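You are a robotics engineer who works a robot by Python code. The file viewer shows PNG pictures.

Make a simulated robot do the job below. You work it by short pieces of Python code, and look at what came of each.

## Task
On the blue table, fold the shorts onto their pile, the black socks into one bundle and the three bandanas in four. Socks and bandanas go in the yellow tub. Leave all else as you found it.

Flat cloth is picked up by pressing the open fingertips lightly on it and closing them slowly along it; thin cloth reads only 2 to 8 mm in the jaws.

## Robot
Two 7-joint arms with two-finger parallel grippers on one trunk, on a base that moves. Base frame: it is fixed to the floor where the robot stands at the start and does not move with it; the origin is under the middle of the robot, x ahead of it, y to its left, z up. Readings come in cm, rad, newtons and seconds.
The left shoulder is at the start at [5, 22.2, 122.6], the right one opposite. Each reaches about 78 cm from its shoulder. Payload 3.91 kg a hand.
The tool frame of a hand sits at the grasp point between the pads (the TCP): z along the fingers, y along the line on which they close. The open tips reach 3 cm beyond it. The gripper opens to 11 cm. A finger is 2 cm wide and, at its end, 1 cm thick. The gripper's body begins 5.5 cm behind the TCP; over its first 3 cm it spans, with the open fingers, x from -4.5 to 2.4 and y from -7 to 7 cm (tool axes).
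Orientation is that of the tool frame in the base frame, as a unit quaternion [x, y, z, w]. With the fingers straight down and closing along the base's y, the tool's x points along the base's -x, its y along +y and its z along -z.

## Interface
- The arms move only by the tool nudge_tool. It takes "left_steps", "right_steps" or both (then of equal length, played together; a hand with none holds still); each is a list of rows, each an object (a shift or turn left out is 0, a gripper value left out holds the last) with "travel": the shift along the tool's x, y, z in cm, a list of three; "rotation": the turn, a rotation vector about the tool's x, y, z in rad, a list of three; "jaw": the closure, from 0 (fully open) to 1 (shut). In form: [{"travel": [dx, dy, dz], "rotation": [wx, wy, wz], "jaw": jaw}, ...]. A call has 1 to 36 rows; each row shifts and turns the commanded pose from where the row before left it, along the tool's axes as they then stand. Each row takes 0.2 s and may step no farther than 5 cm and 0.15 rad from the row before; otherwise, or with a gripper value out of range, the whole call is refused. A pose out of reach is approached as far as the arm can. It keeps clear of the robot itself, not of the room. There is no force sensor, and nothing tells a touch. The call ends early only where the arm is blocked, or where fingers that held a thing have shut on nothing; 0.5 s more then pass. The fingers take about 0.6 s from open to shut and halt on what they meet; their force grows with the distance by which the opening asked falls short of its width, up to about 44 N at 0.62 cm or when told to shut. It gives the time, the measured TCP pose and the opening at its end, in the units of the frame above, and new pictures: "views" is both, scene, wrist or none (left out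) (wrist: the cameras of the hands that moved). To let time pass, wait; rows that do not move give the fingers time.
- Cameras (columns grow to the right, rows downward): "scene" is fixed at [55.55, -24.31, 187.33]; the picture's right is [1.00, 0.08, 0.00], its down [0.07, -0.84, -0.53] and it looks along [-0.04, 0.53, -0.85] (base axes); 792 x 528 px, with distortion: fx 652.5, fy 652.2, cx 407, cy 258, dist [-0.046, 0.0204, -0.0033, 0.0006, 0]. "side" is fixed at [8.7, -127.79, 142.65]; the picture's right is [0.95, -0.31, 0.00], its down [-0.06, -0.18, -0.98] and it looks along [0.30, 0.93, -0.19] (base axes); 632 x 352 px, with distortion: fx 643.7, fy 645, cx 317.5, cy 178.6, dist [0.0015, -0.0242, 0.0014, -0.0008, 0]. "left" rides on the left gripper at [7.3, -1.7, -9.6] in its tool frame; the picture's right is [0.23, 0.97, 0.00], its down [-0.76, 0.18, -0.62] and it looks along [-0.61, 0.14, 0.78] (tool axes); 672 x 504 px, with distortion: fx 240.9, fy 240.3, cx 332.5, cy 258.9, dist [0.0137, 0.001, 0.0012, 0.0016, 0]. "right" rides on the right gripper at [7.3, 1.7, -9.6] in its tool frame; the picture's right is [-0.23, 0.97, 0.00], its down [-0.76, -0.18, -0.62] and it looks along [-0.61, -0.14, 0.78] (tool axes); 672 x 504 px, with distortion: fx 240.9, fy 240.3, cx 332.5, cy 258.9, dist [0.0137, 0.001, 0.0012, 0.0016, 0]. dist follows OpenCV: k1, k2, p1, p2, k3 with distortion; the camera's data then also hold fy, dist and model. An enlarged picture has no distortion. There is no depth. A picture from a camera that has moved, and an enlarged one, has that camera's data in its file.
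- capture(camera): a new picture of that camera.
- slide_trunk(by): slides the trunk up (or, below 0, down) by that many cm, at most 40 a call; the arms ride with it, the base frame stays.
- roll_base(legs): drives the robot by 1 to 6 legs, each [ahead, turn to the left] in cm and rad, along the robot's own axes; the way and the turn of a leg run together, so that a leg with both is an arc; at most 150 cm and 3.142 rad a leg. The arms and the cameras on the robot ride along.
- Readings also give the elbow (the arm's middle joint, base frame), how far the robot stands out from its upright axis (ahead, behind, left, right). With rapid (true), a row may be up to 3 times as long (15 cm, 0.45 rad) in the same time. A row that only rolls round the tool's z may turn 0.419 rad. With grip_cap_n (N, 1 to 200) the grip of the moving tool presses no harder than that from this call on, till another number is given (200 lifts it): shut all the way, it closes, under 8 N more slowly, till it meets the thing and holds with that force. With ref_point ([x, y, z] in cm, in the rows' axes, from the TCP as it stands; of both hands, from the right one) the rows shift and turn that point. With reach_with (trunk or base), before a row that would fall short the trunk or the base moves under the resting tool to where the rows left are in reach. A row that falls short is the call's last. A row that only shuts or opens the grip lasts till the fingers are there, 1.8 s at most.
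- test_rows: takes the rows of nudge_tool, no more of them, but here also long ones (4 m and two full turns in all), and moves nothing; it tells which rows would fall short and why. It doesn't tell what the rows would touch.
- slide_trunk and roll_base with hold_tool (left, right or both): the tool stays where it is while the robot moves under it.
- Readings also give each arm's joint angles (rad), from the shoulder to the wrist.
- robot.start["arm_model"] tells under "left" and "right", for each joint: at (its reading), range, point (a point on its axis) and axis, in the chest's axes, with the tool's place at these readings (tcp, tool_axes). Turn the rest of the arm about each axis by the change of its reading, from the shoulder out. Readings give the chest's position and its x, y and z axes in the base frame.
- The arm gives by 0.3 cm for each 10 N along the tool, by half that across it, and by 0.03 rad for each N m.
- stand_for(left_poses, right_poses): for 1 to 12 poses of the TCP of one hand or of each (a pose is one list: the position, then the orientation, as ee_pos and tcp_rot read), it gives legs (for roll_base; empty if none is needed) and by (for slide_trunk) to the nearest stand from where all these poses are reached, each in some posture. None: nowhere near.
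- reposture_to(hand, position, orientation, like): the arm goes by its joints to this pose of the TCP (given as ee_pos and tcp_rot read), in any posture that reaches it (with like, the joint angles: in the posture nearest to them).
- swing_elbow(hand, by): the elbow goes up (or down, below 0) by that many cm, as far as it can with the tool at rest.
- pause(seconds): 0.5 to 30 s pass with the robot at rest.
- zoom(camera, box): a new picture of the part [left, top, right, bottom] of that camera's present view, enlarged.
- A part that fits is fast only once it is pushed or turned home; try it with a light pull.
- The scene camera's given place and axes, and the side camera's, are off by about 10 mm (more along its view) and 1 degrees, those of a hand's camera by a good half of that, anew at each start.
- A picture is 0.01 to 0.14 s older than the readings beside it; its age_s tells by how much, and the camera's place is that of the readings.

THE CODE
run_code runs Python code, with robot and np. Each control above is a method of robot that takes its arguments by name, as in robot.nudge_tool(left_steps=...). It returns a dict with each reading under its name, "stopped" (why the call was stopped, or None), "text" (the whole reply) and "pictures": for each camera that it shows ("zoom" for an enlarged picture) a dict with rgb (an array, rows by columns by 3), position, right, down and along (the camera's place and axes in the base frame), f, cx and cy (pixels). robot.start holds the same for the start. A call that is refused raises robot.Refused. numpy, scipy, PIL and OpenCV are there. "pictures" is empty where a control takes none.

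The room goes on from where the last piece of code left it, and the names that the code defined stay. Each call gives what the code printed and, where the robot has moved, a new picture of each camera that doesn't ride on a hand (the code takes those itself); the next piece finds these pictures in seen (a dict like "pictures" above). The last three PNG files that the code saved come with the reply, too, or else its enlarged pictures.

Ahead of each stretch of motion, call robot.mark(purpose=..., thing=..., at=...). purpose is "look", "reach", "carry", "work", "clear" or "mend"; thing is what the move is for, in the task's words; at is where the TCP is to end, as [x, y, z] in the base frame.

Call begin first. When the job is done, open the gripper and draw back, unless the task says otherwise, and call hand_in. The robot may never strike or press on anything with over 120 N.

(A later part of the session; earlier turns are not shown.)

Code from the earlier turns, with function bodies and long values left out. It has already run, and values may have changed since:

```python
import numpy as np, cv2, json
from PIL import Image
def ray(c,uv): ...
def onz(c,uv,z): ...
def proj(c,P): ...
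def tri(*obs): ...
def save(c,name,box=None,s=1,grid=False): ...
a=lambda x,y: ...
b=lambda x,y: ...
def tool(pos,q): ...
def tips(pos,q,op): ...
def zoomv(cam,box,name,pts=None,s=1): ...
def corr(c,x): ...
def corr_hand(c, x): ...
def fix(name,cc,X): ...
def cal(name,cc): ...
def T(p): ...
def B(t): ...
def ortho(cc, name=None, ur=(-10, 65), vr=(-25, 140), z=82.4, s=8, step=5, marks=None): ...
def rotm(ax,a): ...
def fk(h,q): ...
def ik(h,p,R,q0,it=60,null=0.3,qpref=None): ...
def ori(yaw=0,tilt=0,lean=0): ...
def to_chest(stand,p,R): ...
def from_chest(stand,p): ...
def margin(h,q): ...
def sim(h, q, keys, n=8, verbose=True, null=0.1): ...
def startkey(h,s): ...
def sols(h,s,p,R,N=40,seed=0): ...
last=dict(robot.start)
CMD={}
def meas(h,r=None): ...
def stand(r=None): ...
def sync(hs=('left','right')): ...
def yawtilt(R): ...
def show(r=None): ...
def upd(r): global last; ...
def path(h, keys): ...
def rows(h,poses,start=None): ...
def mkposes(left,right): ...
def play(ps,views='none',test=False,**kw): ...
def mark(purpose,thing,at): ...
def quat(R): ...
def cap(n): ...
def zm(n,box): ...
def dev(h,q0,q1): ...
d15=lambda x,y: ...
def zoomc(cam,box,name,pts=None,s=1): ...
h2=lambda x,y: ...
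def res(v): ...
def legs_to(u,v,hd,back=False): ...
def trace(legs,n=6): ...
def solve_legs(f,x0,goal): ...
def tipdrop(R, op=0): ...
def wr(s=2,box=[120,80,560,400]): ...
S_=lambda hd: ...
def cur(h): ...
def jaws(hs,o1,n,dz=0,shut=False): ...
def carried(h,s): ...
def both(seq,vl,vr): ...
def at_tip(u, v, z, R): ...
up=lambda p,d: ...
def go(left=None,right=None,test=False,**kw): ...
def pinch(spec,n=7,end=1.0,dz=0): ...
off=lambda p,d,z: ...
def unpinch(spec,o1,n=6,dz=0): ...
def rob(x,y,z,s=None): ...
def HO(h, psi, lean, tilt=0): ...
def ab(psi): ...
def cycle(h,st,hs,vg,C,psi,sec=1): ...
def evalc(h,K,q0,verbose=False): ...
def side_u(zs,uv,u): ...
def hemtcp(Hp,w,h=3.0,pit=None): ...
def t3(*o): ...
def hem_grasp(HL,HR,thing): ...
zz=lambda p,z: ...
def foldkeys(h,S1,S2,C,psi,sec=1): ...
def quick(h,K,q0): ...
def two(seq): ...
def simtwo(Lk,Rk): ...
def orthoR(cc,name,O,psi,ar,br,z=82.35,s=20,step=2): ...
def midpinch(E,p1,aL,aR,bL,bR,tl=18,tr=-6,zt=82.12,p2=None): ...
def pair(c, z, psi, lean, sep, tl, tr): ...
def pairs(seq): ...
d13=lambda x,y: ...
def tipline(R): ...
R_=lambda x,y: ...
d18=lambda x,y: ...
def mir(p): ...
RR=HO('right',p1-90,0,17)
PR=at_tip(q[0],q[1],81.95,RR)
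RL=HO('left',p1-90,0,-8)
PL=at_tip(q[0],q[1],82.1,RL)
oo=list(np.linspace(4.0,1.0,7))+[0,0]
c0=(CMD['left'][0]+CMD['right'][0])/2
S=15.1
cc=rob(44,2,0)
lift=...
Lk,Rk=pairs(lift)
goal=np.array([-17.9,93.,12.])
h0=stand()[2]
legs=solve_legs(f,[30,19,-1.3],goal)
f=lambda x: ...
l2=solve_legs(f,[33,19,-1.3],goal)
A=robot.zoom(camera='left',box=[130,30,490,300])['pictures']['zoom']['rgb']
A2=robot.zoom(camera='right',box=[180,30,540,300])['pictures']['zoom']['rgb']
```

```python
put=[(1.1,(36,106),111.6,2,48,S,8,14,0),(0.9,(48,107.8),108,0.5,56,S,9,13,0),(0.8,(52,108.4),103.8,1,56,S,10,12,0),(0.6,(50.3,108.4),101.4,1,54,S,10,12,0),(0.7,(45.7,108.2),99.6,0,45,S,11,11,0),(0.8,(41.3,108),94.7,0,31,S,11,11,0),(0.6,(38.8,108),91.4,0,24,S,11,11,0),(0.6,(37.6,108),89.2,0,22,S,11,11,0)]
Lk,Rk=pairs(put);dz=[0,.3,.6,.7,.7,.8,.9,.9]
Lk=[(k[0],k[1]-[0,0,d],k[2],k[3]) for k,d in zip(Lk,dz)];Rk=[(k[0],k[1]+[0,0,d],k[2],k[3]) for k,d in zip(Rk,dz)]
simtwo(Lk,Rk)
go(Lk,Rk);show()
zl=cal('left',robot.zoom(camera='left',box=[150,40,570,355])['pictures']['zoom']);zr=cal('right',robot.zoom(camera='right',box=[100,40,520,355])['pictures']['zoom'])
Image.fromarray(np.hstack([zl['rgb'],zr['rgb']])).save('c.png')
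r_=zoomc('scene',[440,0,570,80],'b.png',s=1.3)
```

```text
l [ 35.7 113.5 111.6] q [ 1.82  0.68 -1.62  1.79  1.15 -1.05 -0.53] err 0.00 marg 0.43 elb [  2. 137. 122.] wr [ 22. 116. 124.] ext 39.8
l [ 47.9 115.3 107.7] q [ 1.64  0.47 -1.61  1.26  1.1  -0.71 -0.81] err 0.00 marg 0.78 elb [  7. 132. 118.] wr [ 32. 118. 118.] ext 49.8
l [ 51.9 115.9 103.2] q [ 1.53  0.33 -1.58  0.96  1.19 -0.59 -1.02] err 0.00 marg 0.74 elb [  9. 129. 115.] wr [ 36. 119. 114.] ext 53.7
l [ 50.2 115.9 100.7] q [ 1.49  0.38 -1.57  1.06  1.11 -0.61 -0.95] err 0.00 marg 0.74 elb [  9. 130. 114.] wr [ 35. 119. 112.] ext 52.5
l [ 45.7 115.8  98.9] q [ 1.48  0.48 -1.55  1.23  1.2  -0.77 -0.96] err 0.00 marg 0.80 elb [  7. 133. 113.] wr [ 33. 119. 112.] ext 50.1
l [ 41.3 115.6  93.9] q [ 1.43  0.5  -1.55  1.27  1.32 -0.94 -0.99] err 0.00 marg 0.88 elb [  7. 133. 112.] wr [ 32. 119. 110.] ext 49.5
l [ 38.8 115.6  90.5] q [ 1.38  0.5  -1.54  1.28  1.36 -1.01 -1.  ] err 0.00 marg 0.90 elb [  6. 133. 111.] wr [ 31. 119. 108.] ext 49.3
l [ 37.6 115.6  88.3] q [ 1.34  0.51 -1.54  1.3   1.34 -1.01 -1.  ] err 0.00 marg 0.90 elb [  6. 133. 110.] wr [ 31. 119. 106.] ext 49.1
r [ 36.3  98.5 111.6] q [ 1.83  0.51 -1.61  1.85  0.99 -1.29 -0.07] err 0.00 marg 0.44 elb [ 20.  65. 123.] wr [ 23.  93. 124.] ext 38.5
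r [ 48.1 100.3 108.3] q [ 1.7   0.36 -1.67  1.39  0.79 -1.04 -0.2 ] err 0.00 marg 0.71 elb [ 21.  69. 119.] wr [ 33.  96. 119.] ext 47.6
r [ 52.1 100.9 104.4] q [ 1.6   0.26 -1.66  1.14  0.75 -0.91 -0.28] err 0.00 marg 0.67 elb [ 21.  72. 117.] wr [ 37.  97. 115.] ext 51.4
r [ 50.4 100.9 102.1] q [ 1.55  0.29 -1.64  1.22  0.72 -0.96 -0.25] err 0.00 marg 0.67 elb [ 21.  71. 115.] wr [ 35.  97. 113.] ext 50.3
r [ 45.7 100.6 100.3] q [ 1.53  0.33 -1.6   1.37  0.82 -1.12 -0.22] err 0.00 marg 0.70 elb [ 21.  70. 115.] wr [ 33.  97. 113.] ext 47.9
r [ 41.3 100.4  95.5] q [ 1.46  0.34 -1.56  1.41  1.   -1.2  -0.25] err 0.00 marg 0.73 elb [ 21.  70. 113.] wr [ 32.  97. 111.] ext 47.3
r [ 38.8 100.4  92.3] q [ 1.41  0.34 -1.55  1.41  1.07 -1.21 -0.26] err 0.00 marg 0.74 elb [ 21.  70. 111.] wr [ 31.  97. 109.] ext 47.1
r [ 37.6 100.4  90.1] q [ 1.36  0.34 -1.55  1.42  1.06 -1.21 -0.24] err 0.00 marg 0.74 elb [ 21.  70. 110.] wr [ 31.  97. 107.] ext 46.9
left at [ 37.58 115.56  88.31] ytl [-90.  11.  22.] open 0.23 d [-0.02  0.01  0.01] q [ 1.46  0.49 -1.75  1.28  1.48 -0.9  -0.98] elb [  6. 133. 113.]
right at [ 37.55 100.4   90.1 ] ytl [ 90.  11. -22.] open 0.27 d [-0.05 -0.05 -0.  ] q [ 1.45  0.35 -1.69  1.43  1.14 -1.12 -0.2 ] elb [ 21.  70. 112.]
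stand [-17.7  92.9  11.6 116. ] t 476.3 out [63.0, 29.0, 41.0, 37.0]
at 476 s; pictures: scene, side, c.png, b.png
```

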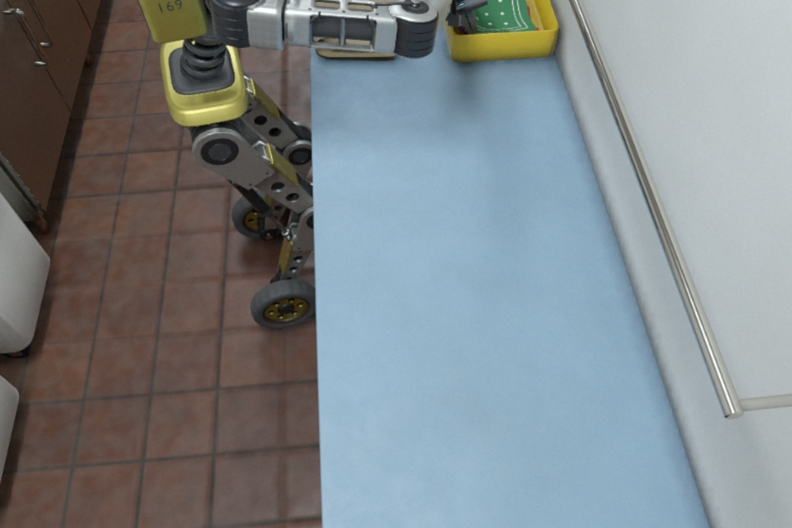

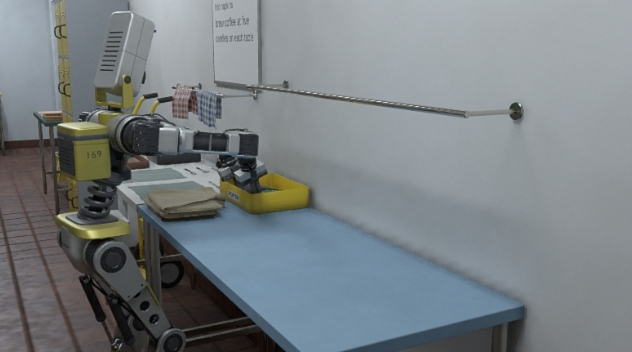

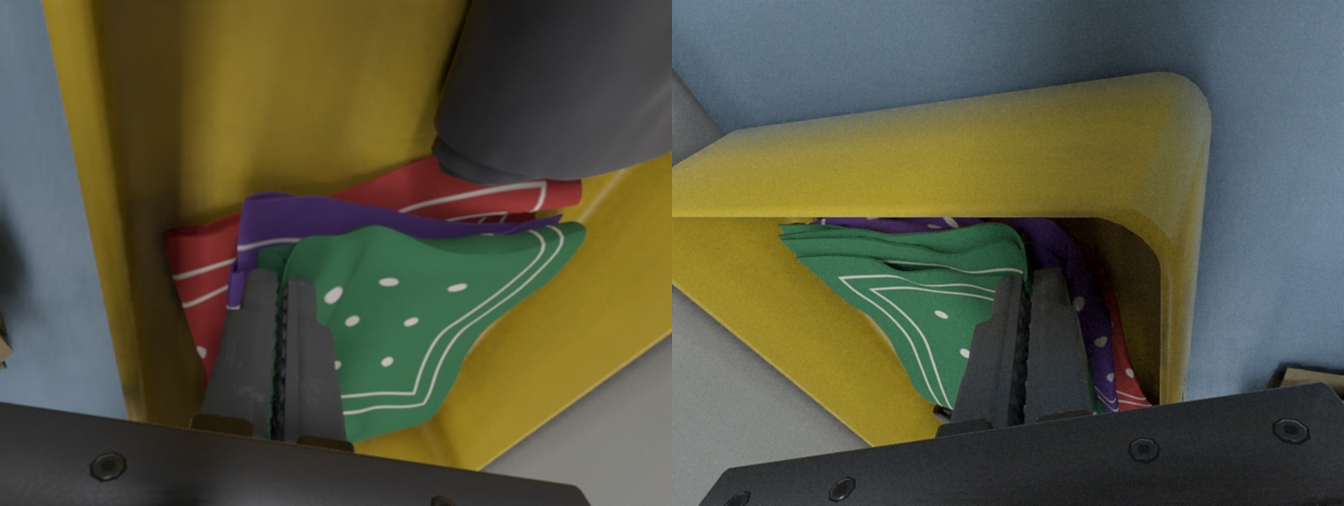

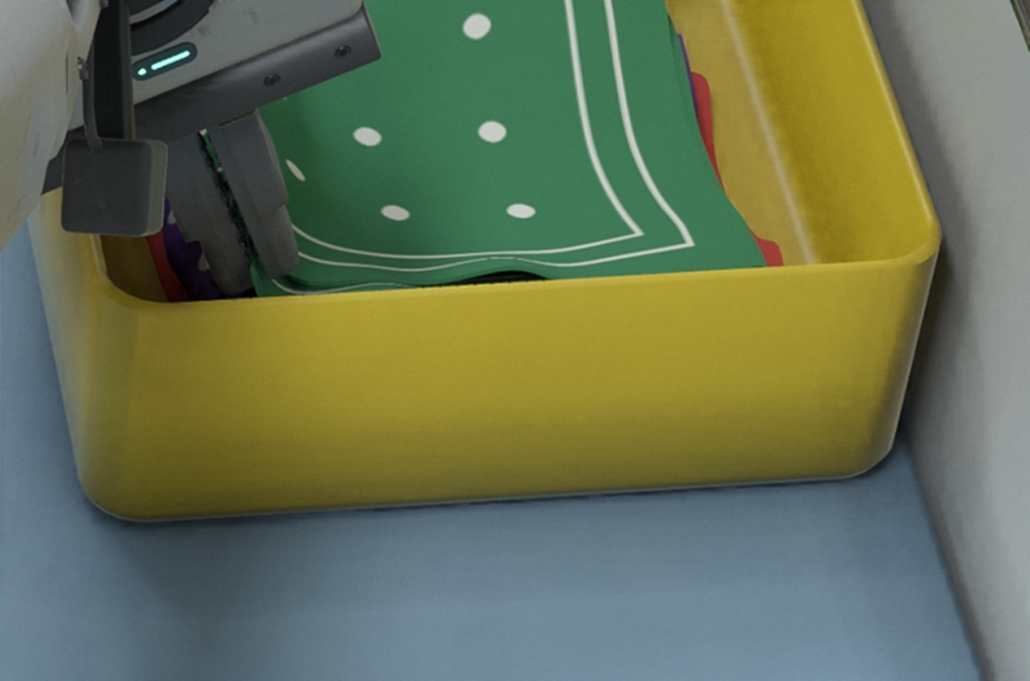

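```python
mark('clear','green bandana',[36,99,101])
nn=np.array([np.cos(np.radians(22)),0,np.sin(np.radians(22))])
unpinch({'left':(-nn,1),'right':(-nn,1)},2.4,n=3)
Lk,Rk=pairs([(0.6,(37.7,108),93.8,0,22,S,11,11,2.4),(0.9,(36,108.4),101,2,32,18,9,8,3)]);go(Lk,Rk);show()
zl=cal('left',robot.zoom(camera='left',box=[170,30,570,330])['pictures']['zoom']);zr=cal('right',robot.zoom(camera='right',box=[140,60,500,330])['pictures']['zoom'])
Image.fromarray(np.hstack([zl['rgb'],zr['rgb']])).save('c.png')
kw=dict(ur=(30,60),vr=(92,132),z=84.2,s=17,step=5)
Image.fromarray(np.hstack([ortho(zl,**kw),ortho(zr,**kw)])).save('a.png')
r_=zoomc('scene',[440,0,570,80],'b.png',s=1.3)
```

```text
left at [ 35.72 117.43 101.03] ytl [-88.   9.  32.] open 3.04 d [0.03 0.04 0.03] q [ 1.69  0.68 -1.71  1.61  1.37 -1.   -0.77] elb [  3. 138. 119.]
right at [ 36.3   99.35 100.97] ytl [ 92.   8. -32.] open 2.96 d [-0.02 -0.06 -0.03] q [ 1.67  0.41 -1.66  1.66  1.11 -1.3  -0.1 ] elb [ 21.  68. 118.]
stand [-17.7  92.9  11.6 115.9] t 480.0 out [61.0, 29.0, 46.0, 38.0]
at 480 s; pictures: scene, side, c.png, a.png, b.png
```

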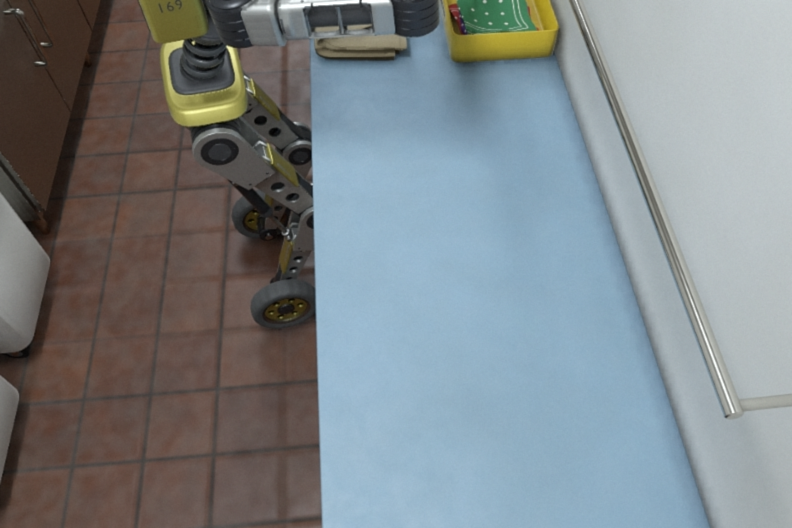

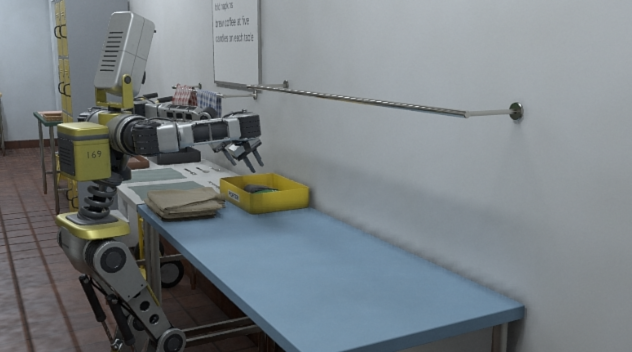

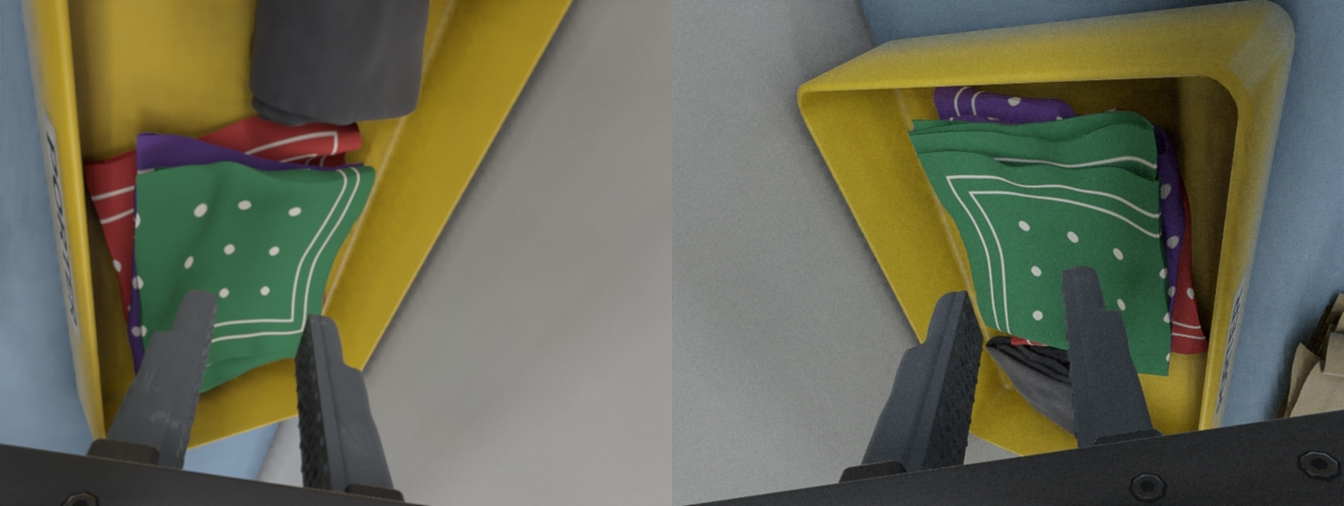

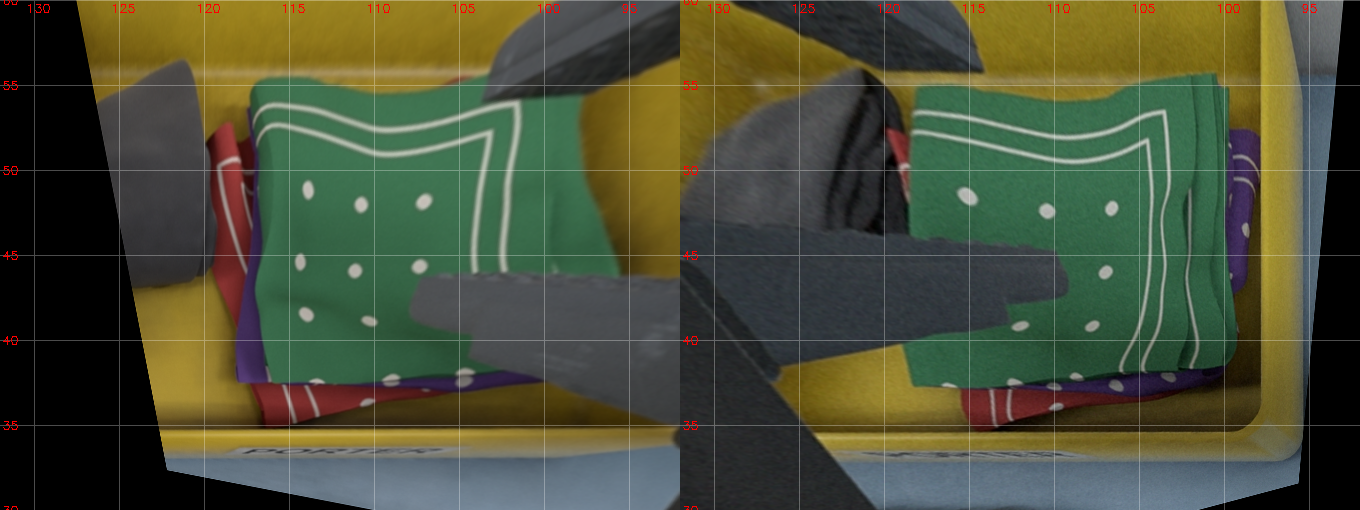

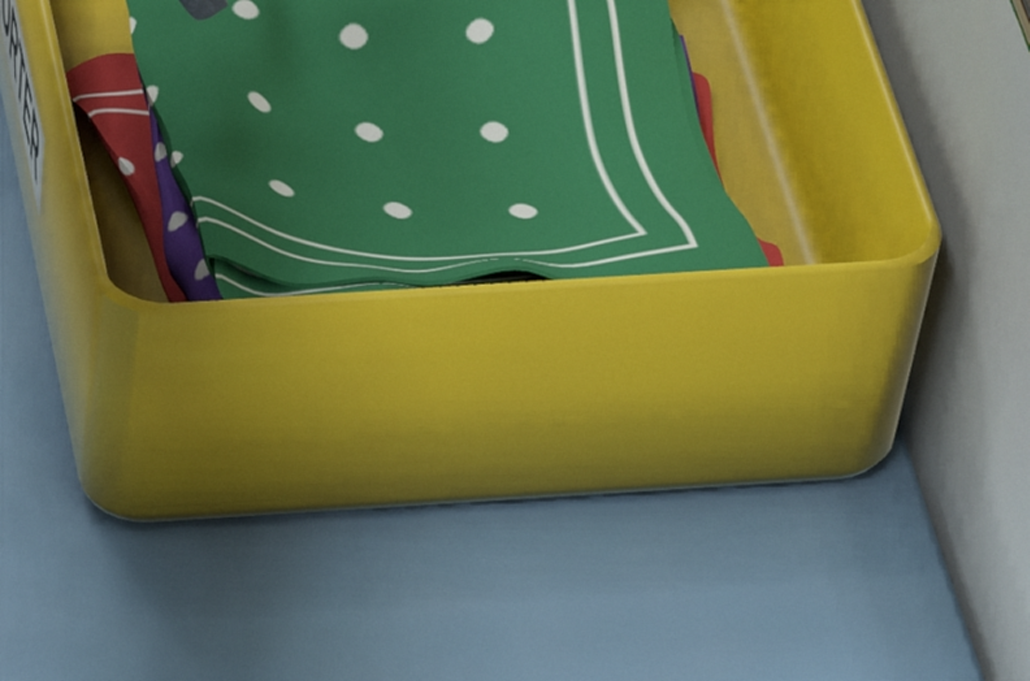

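```python
hd=stand()[2]
PLf=rob(39,19,110);PRf=rob(39,-13,110)
mark('clear','green bandana',PRf)
Lk=[(1.8,PLf,HO('left',hd,28),11)];Rk=[(1.8,PRf,HO('right',hd,28),11)]
simtwo(Lk,Rk);go(Lk,Rk);show()
cl=cap('left');cr=cap('right')
Image.fromarray(np.hstack([cl['rgb'],cr['rgb']])).save('c.png')
ra=zoomc('side',[135,160,325,235],'a.png',s=2)
rb=zoomc('scene',[300,0,570,90],'b.png',s=1.6)
```

```text
l [ 16.7 119.3 110. ] q [ 2.02  1.   -1.61  2.3   1.5  -1.53 -0.27] err 0.00 marg 0.21 elb [ -6. 142. 124.] wr [  8. 118. 127.] ext 27.5
r [ 23.1  88.  110. ] q [ 1.94  0.77 -1.53  2.25  1.48 -1.59 -0.09] err 0.00 marg 0.26 elb [ 16.  57. 124.] wr [ 14.  86. 127.] ext 28.8
left at [ 16.68 119.36 110.06] ytl [-79.  -0.  28.] open 10.98 d [0.01 0.03 0.06] q [ 2.02  0.99 -1.62  2.29  1.5  -1.52 -0.27] elb [ -6. 142. 124.]
right at [ 23.09  87.94 110.02] ytl [102.   0. -28.] open 10.94 d [-0.01 -0.04  0.02] q [ 1.92  0.78 -1.51  2.25  1.47 -1.61 -0.1 ] elb [ 16.  58. 124.]
stand [-17.7  92.9  11.6 115.9] t 482.4 out [46.0, 29.0, 52.0, 48.0]
at 482 s; pictures: scene, side, c.png, a.png, b.png
```

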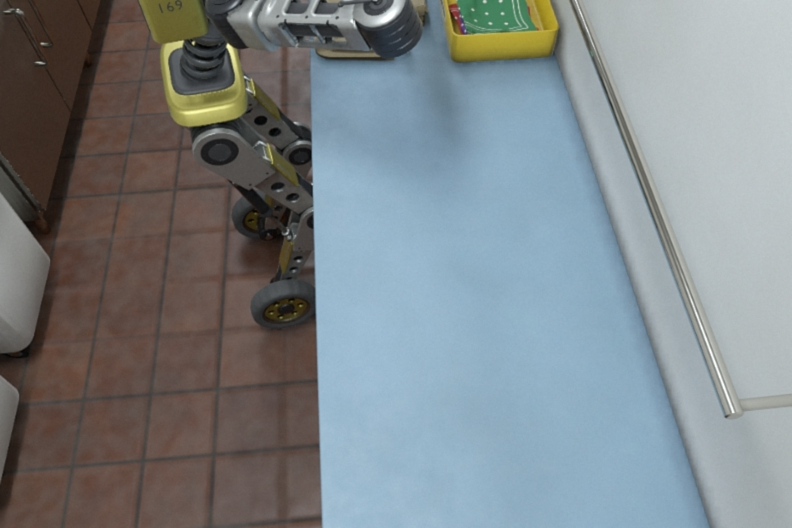

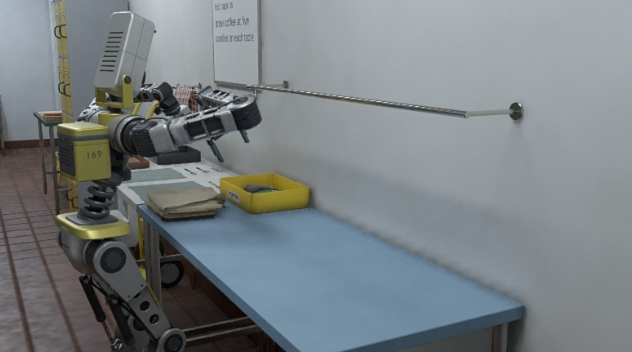

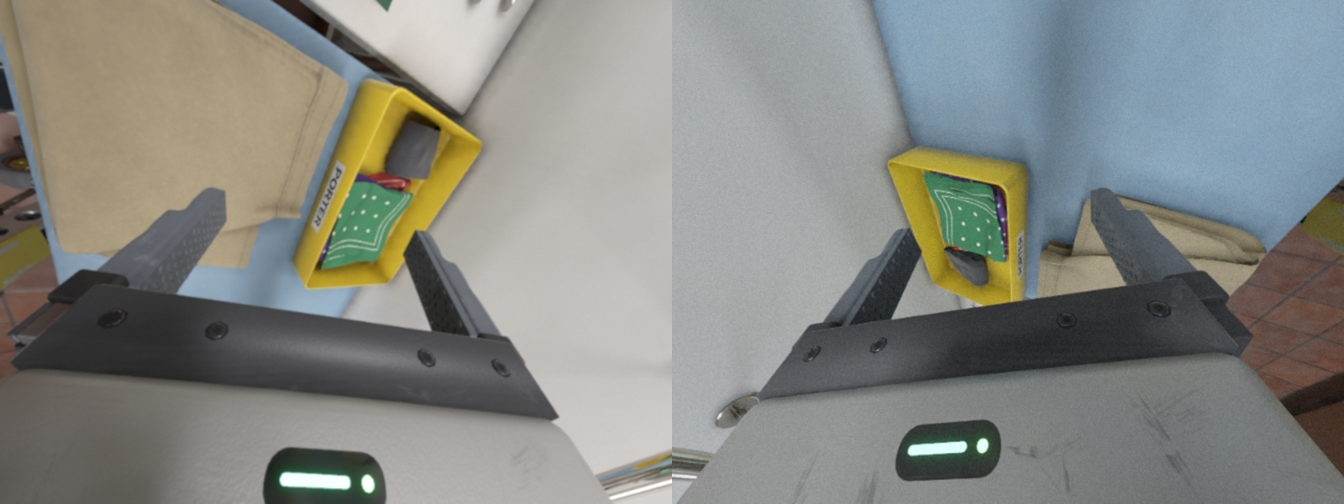

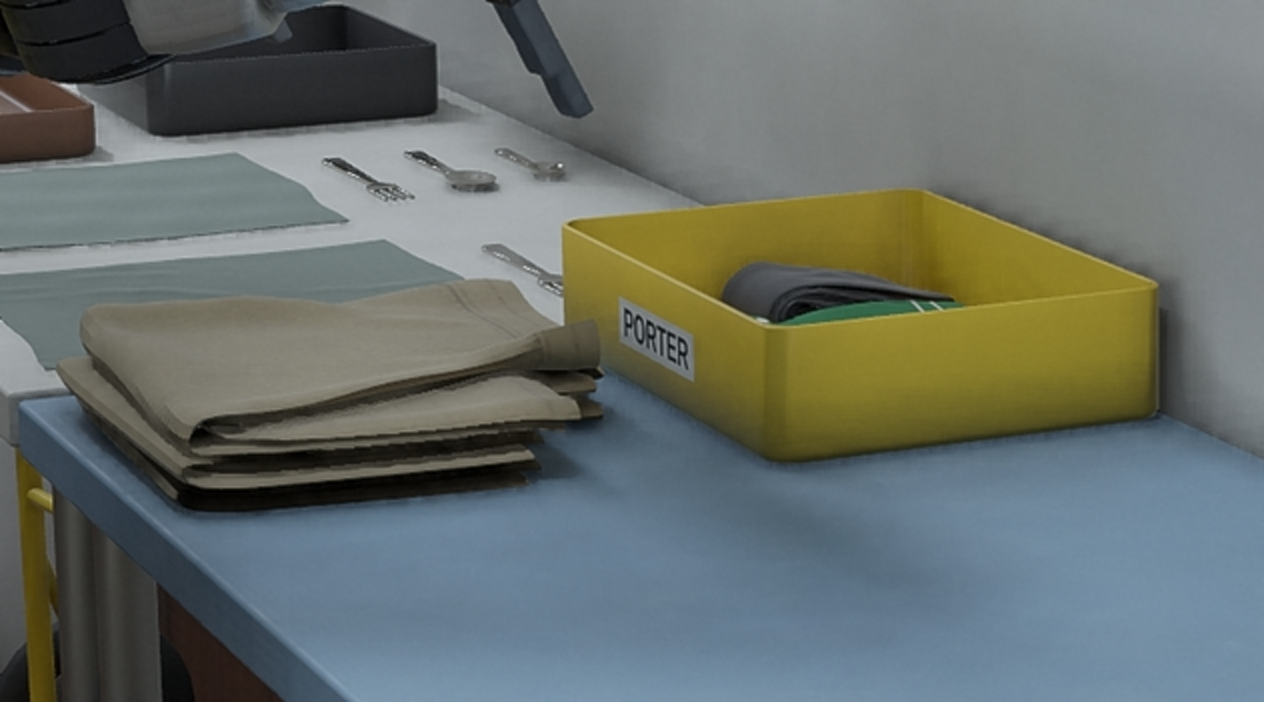

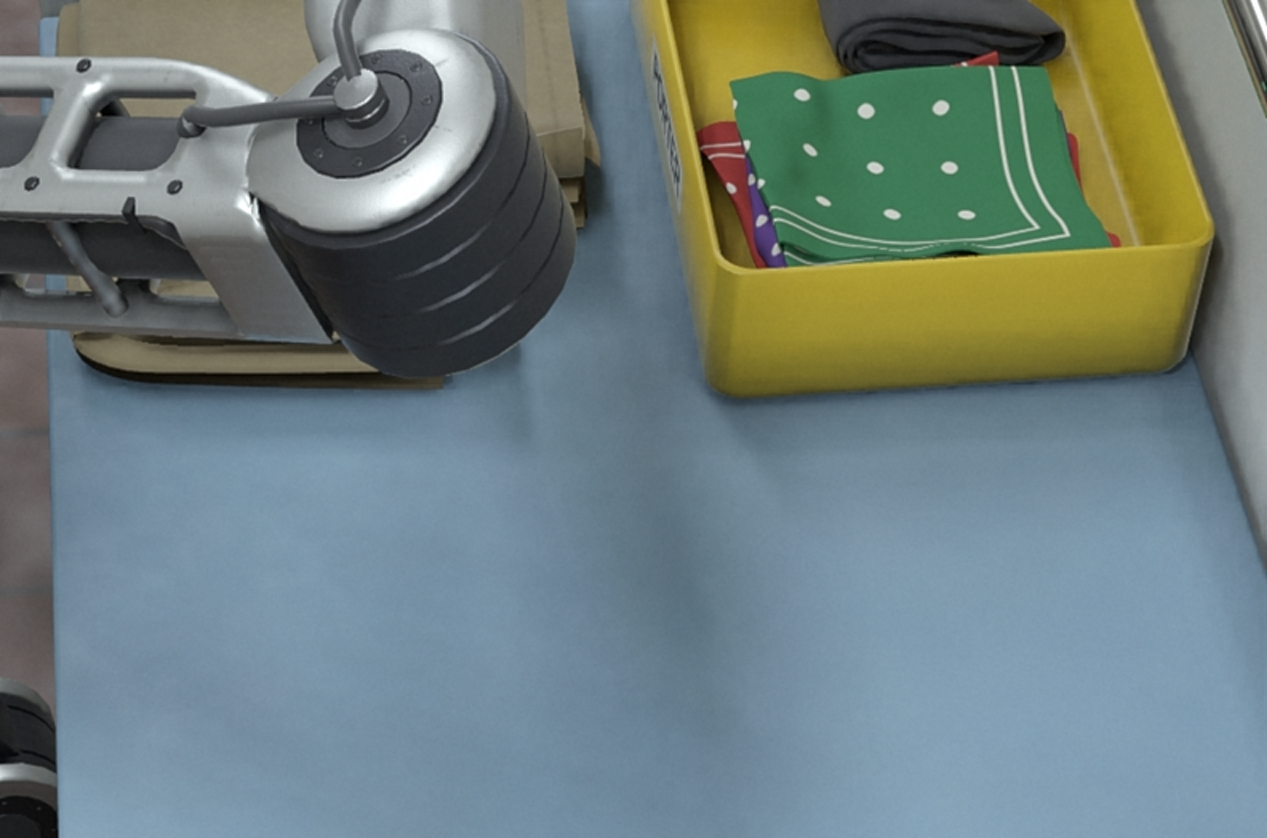

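```python
s0=robot.start['pictures']
now={k:robot.capture(camera=k)['pictures'][k]['rgb'] for k in('scene','side')}
Image.fromarray(np.hstack([s0['scene']['rgb'],now['scene']])).save('a.png')
im=np.vstack([s0['side']['rgb'],now['side']]);Image.fromarray(im).resize((im.shape[1]*2,im.shape[0]*2),Image.BICUBIC).save('b.png')
ra=zoomc('left',[290,70,490,295],'c.png',s=1.6)
```

```text
at 482 s; pictures: a.png, b.png, c.png
```

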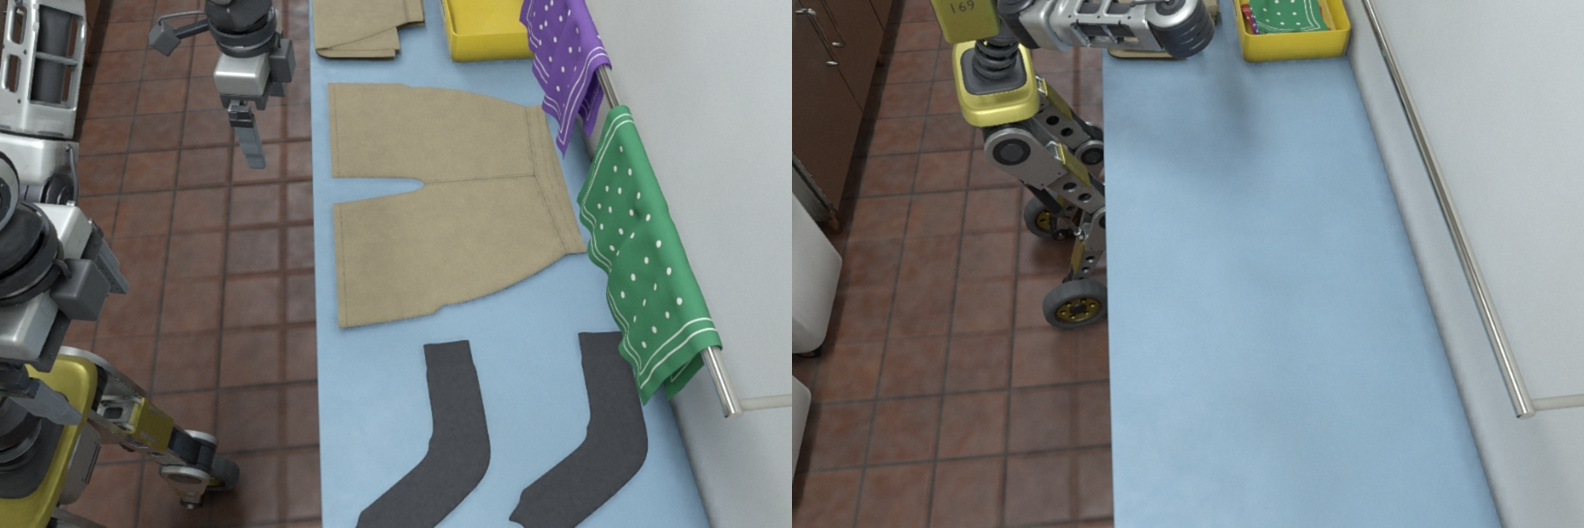

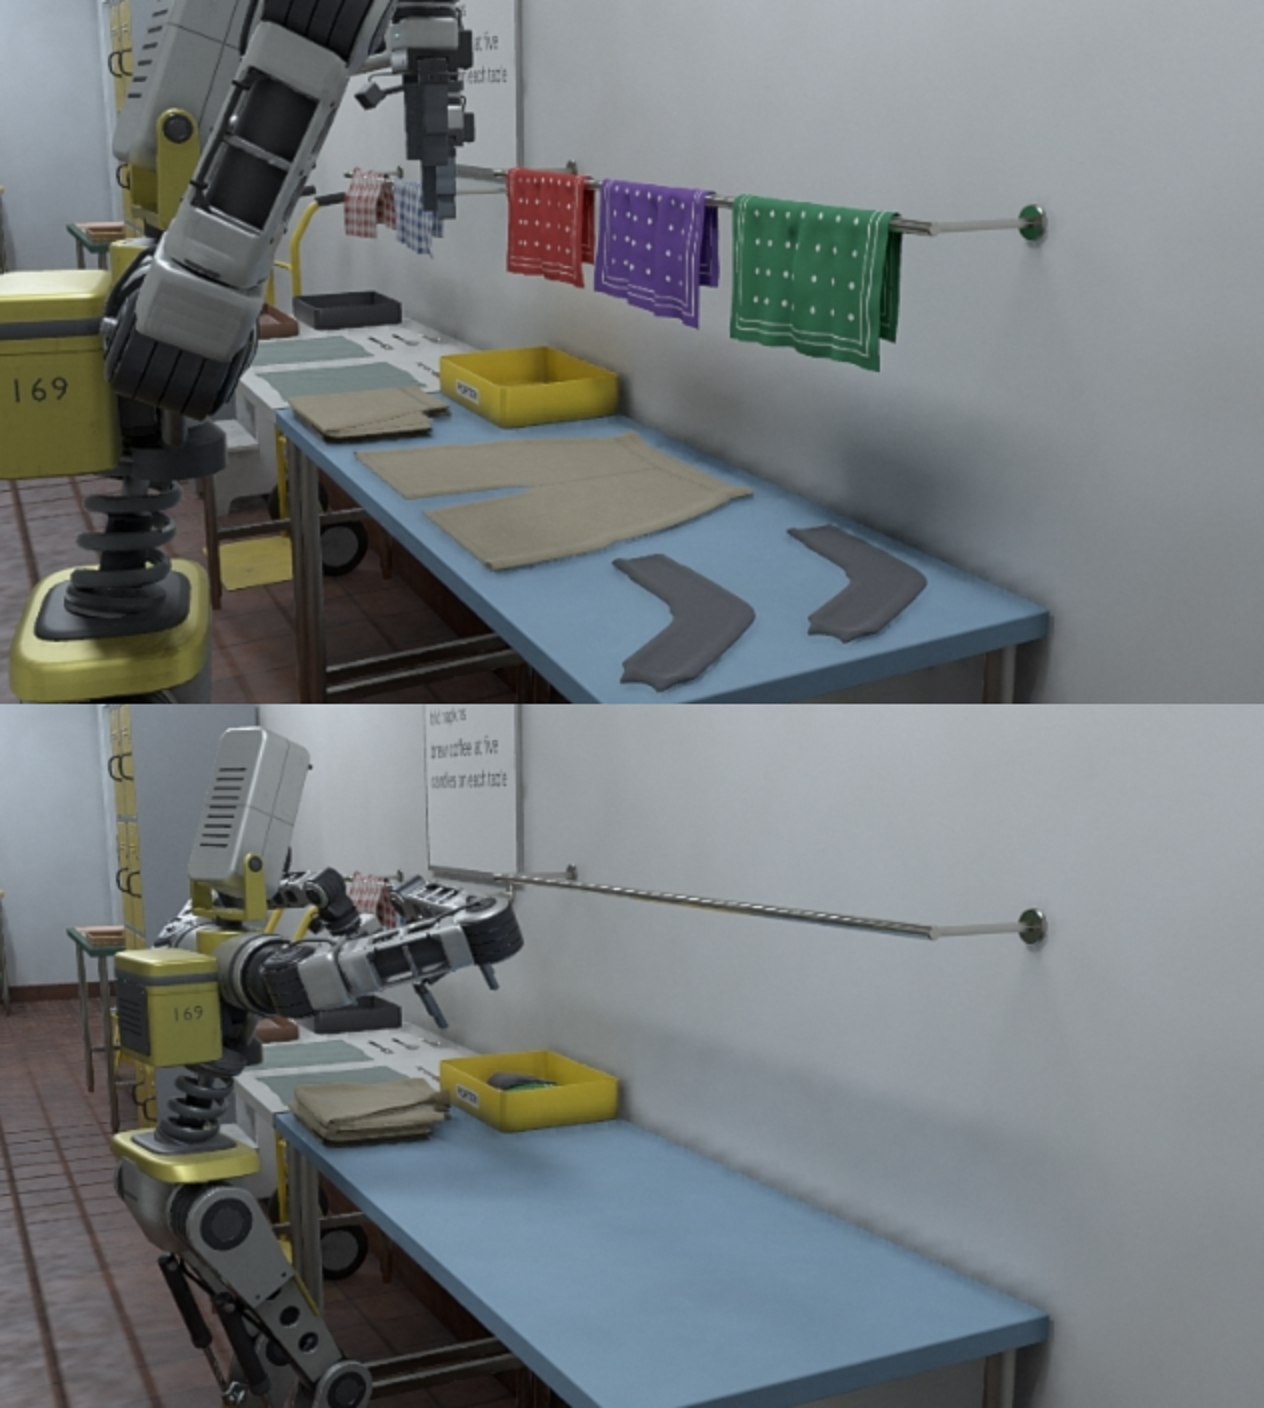

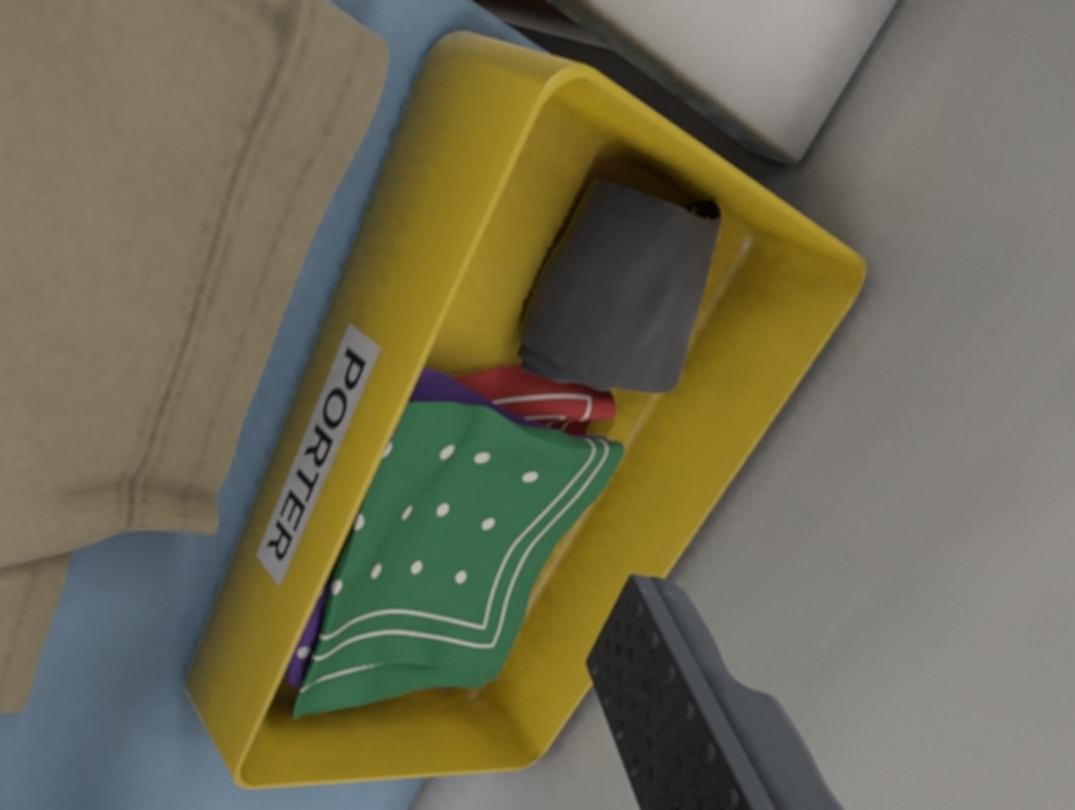

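Request:
hand_in()

```text
Handed in.
```

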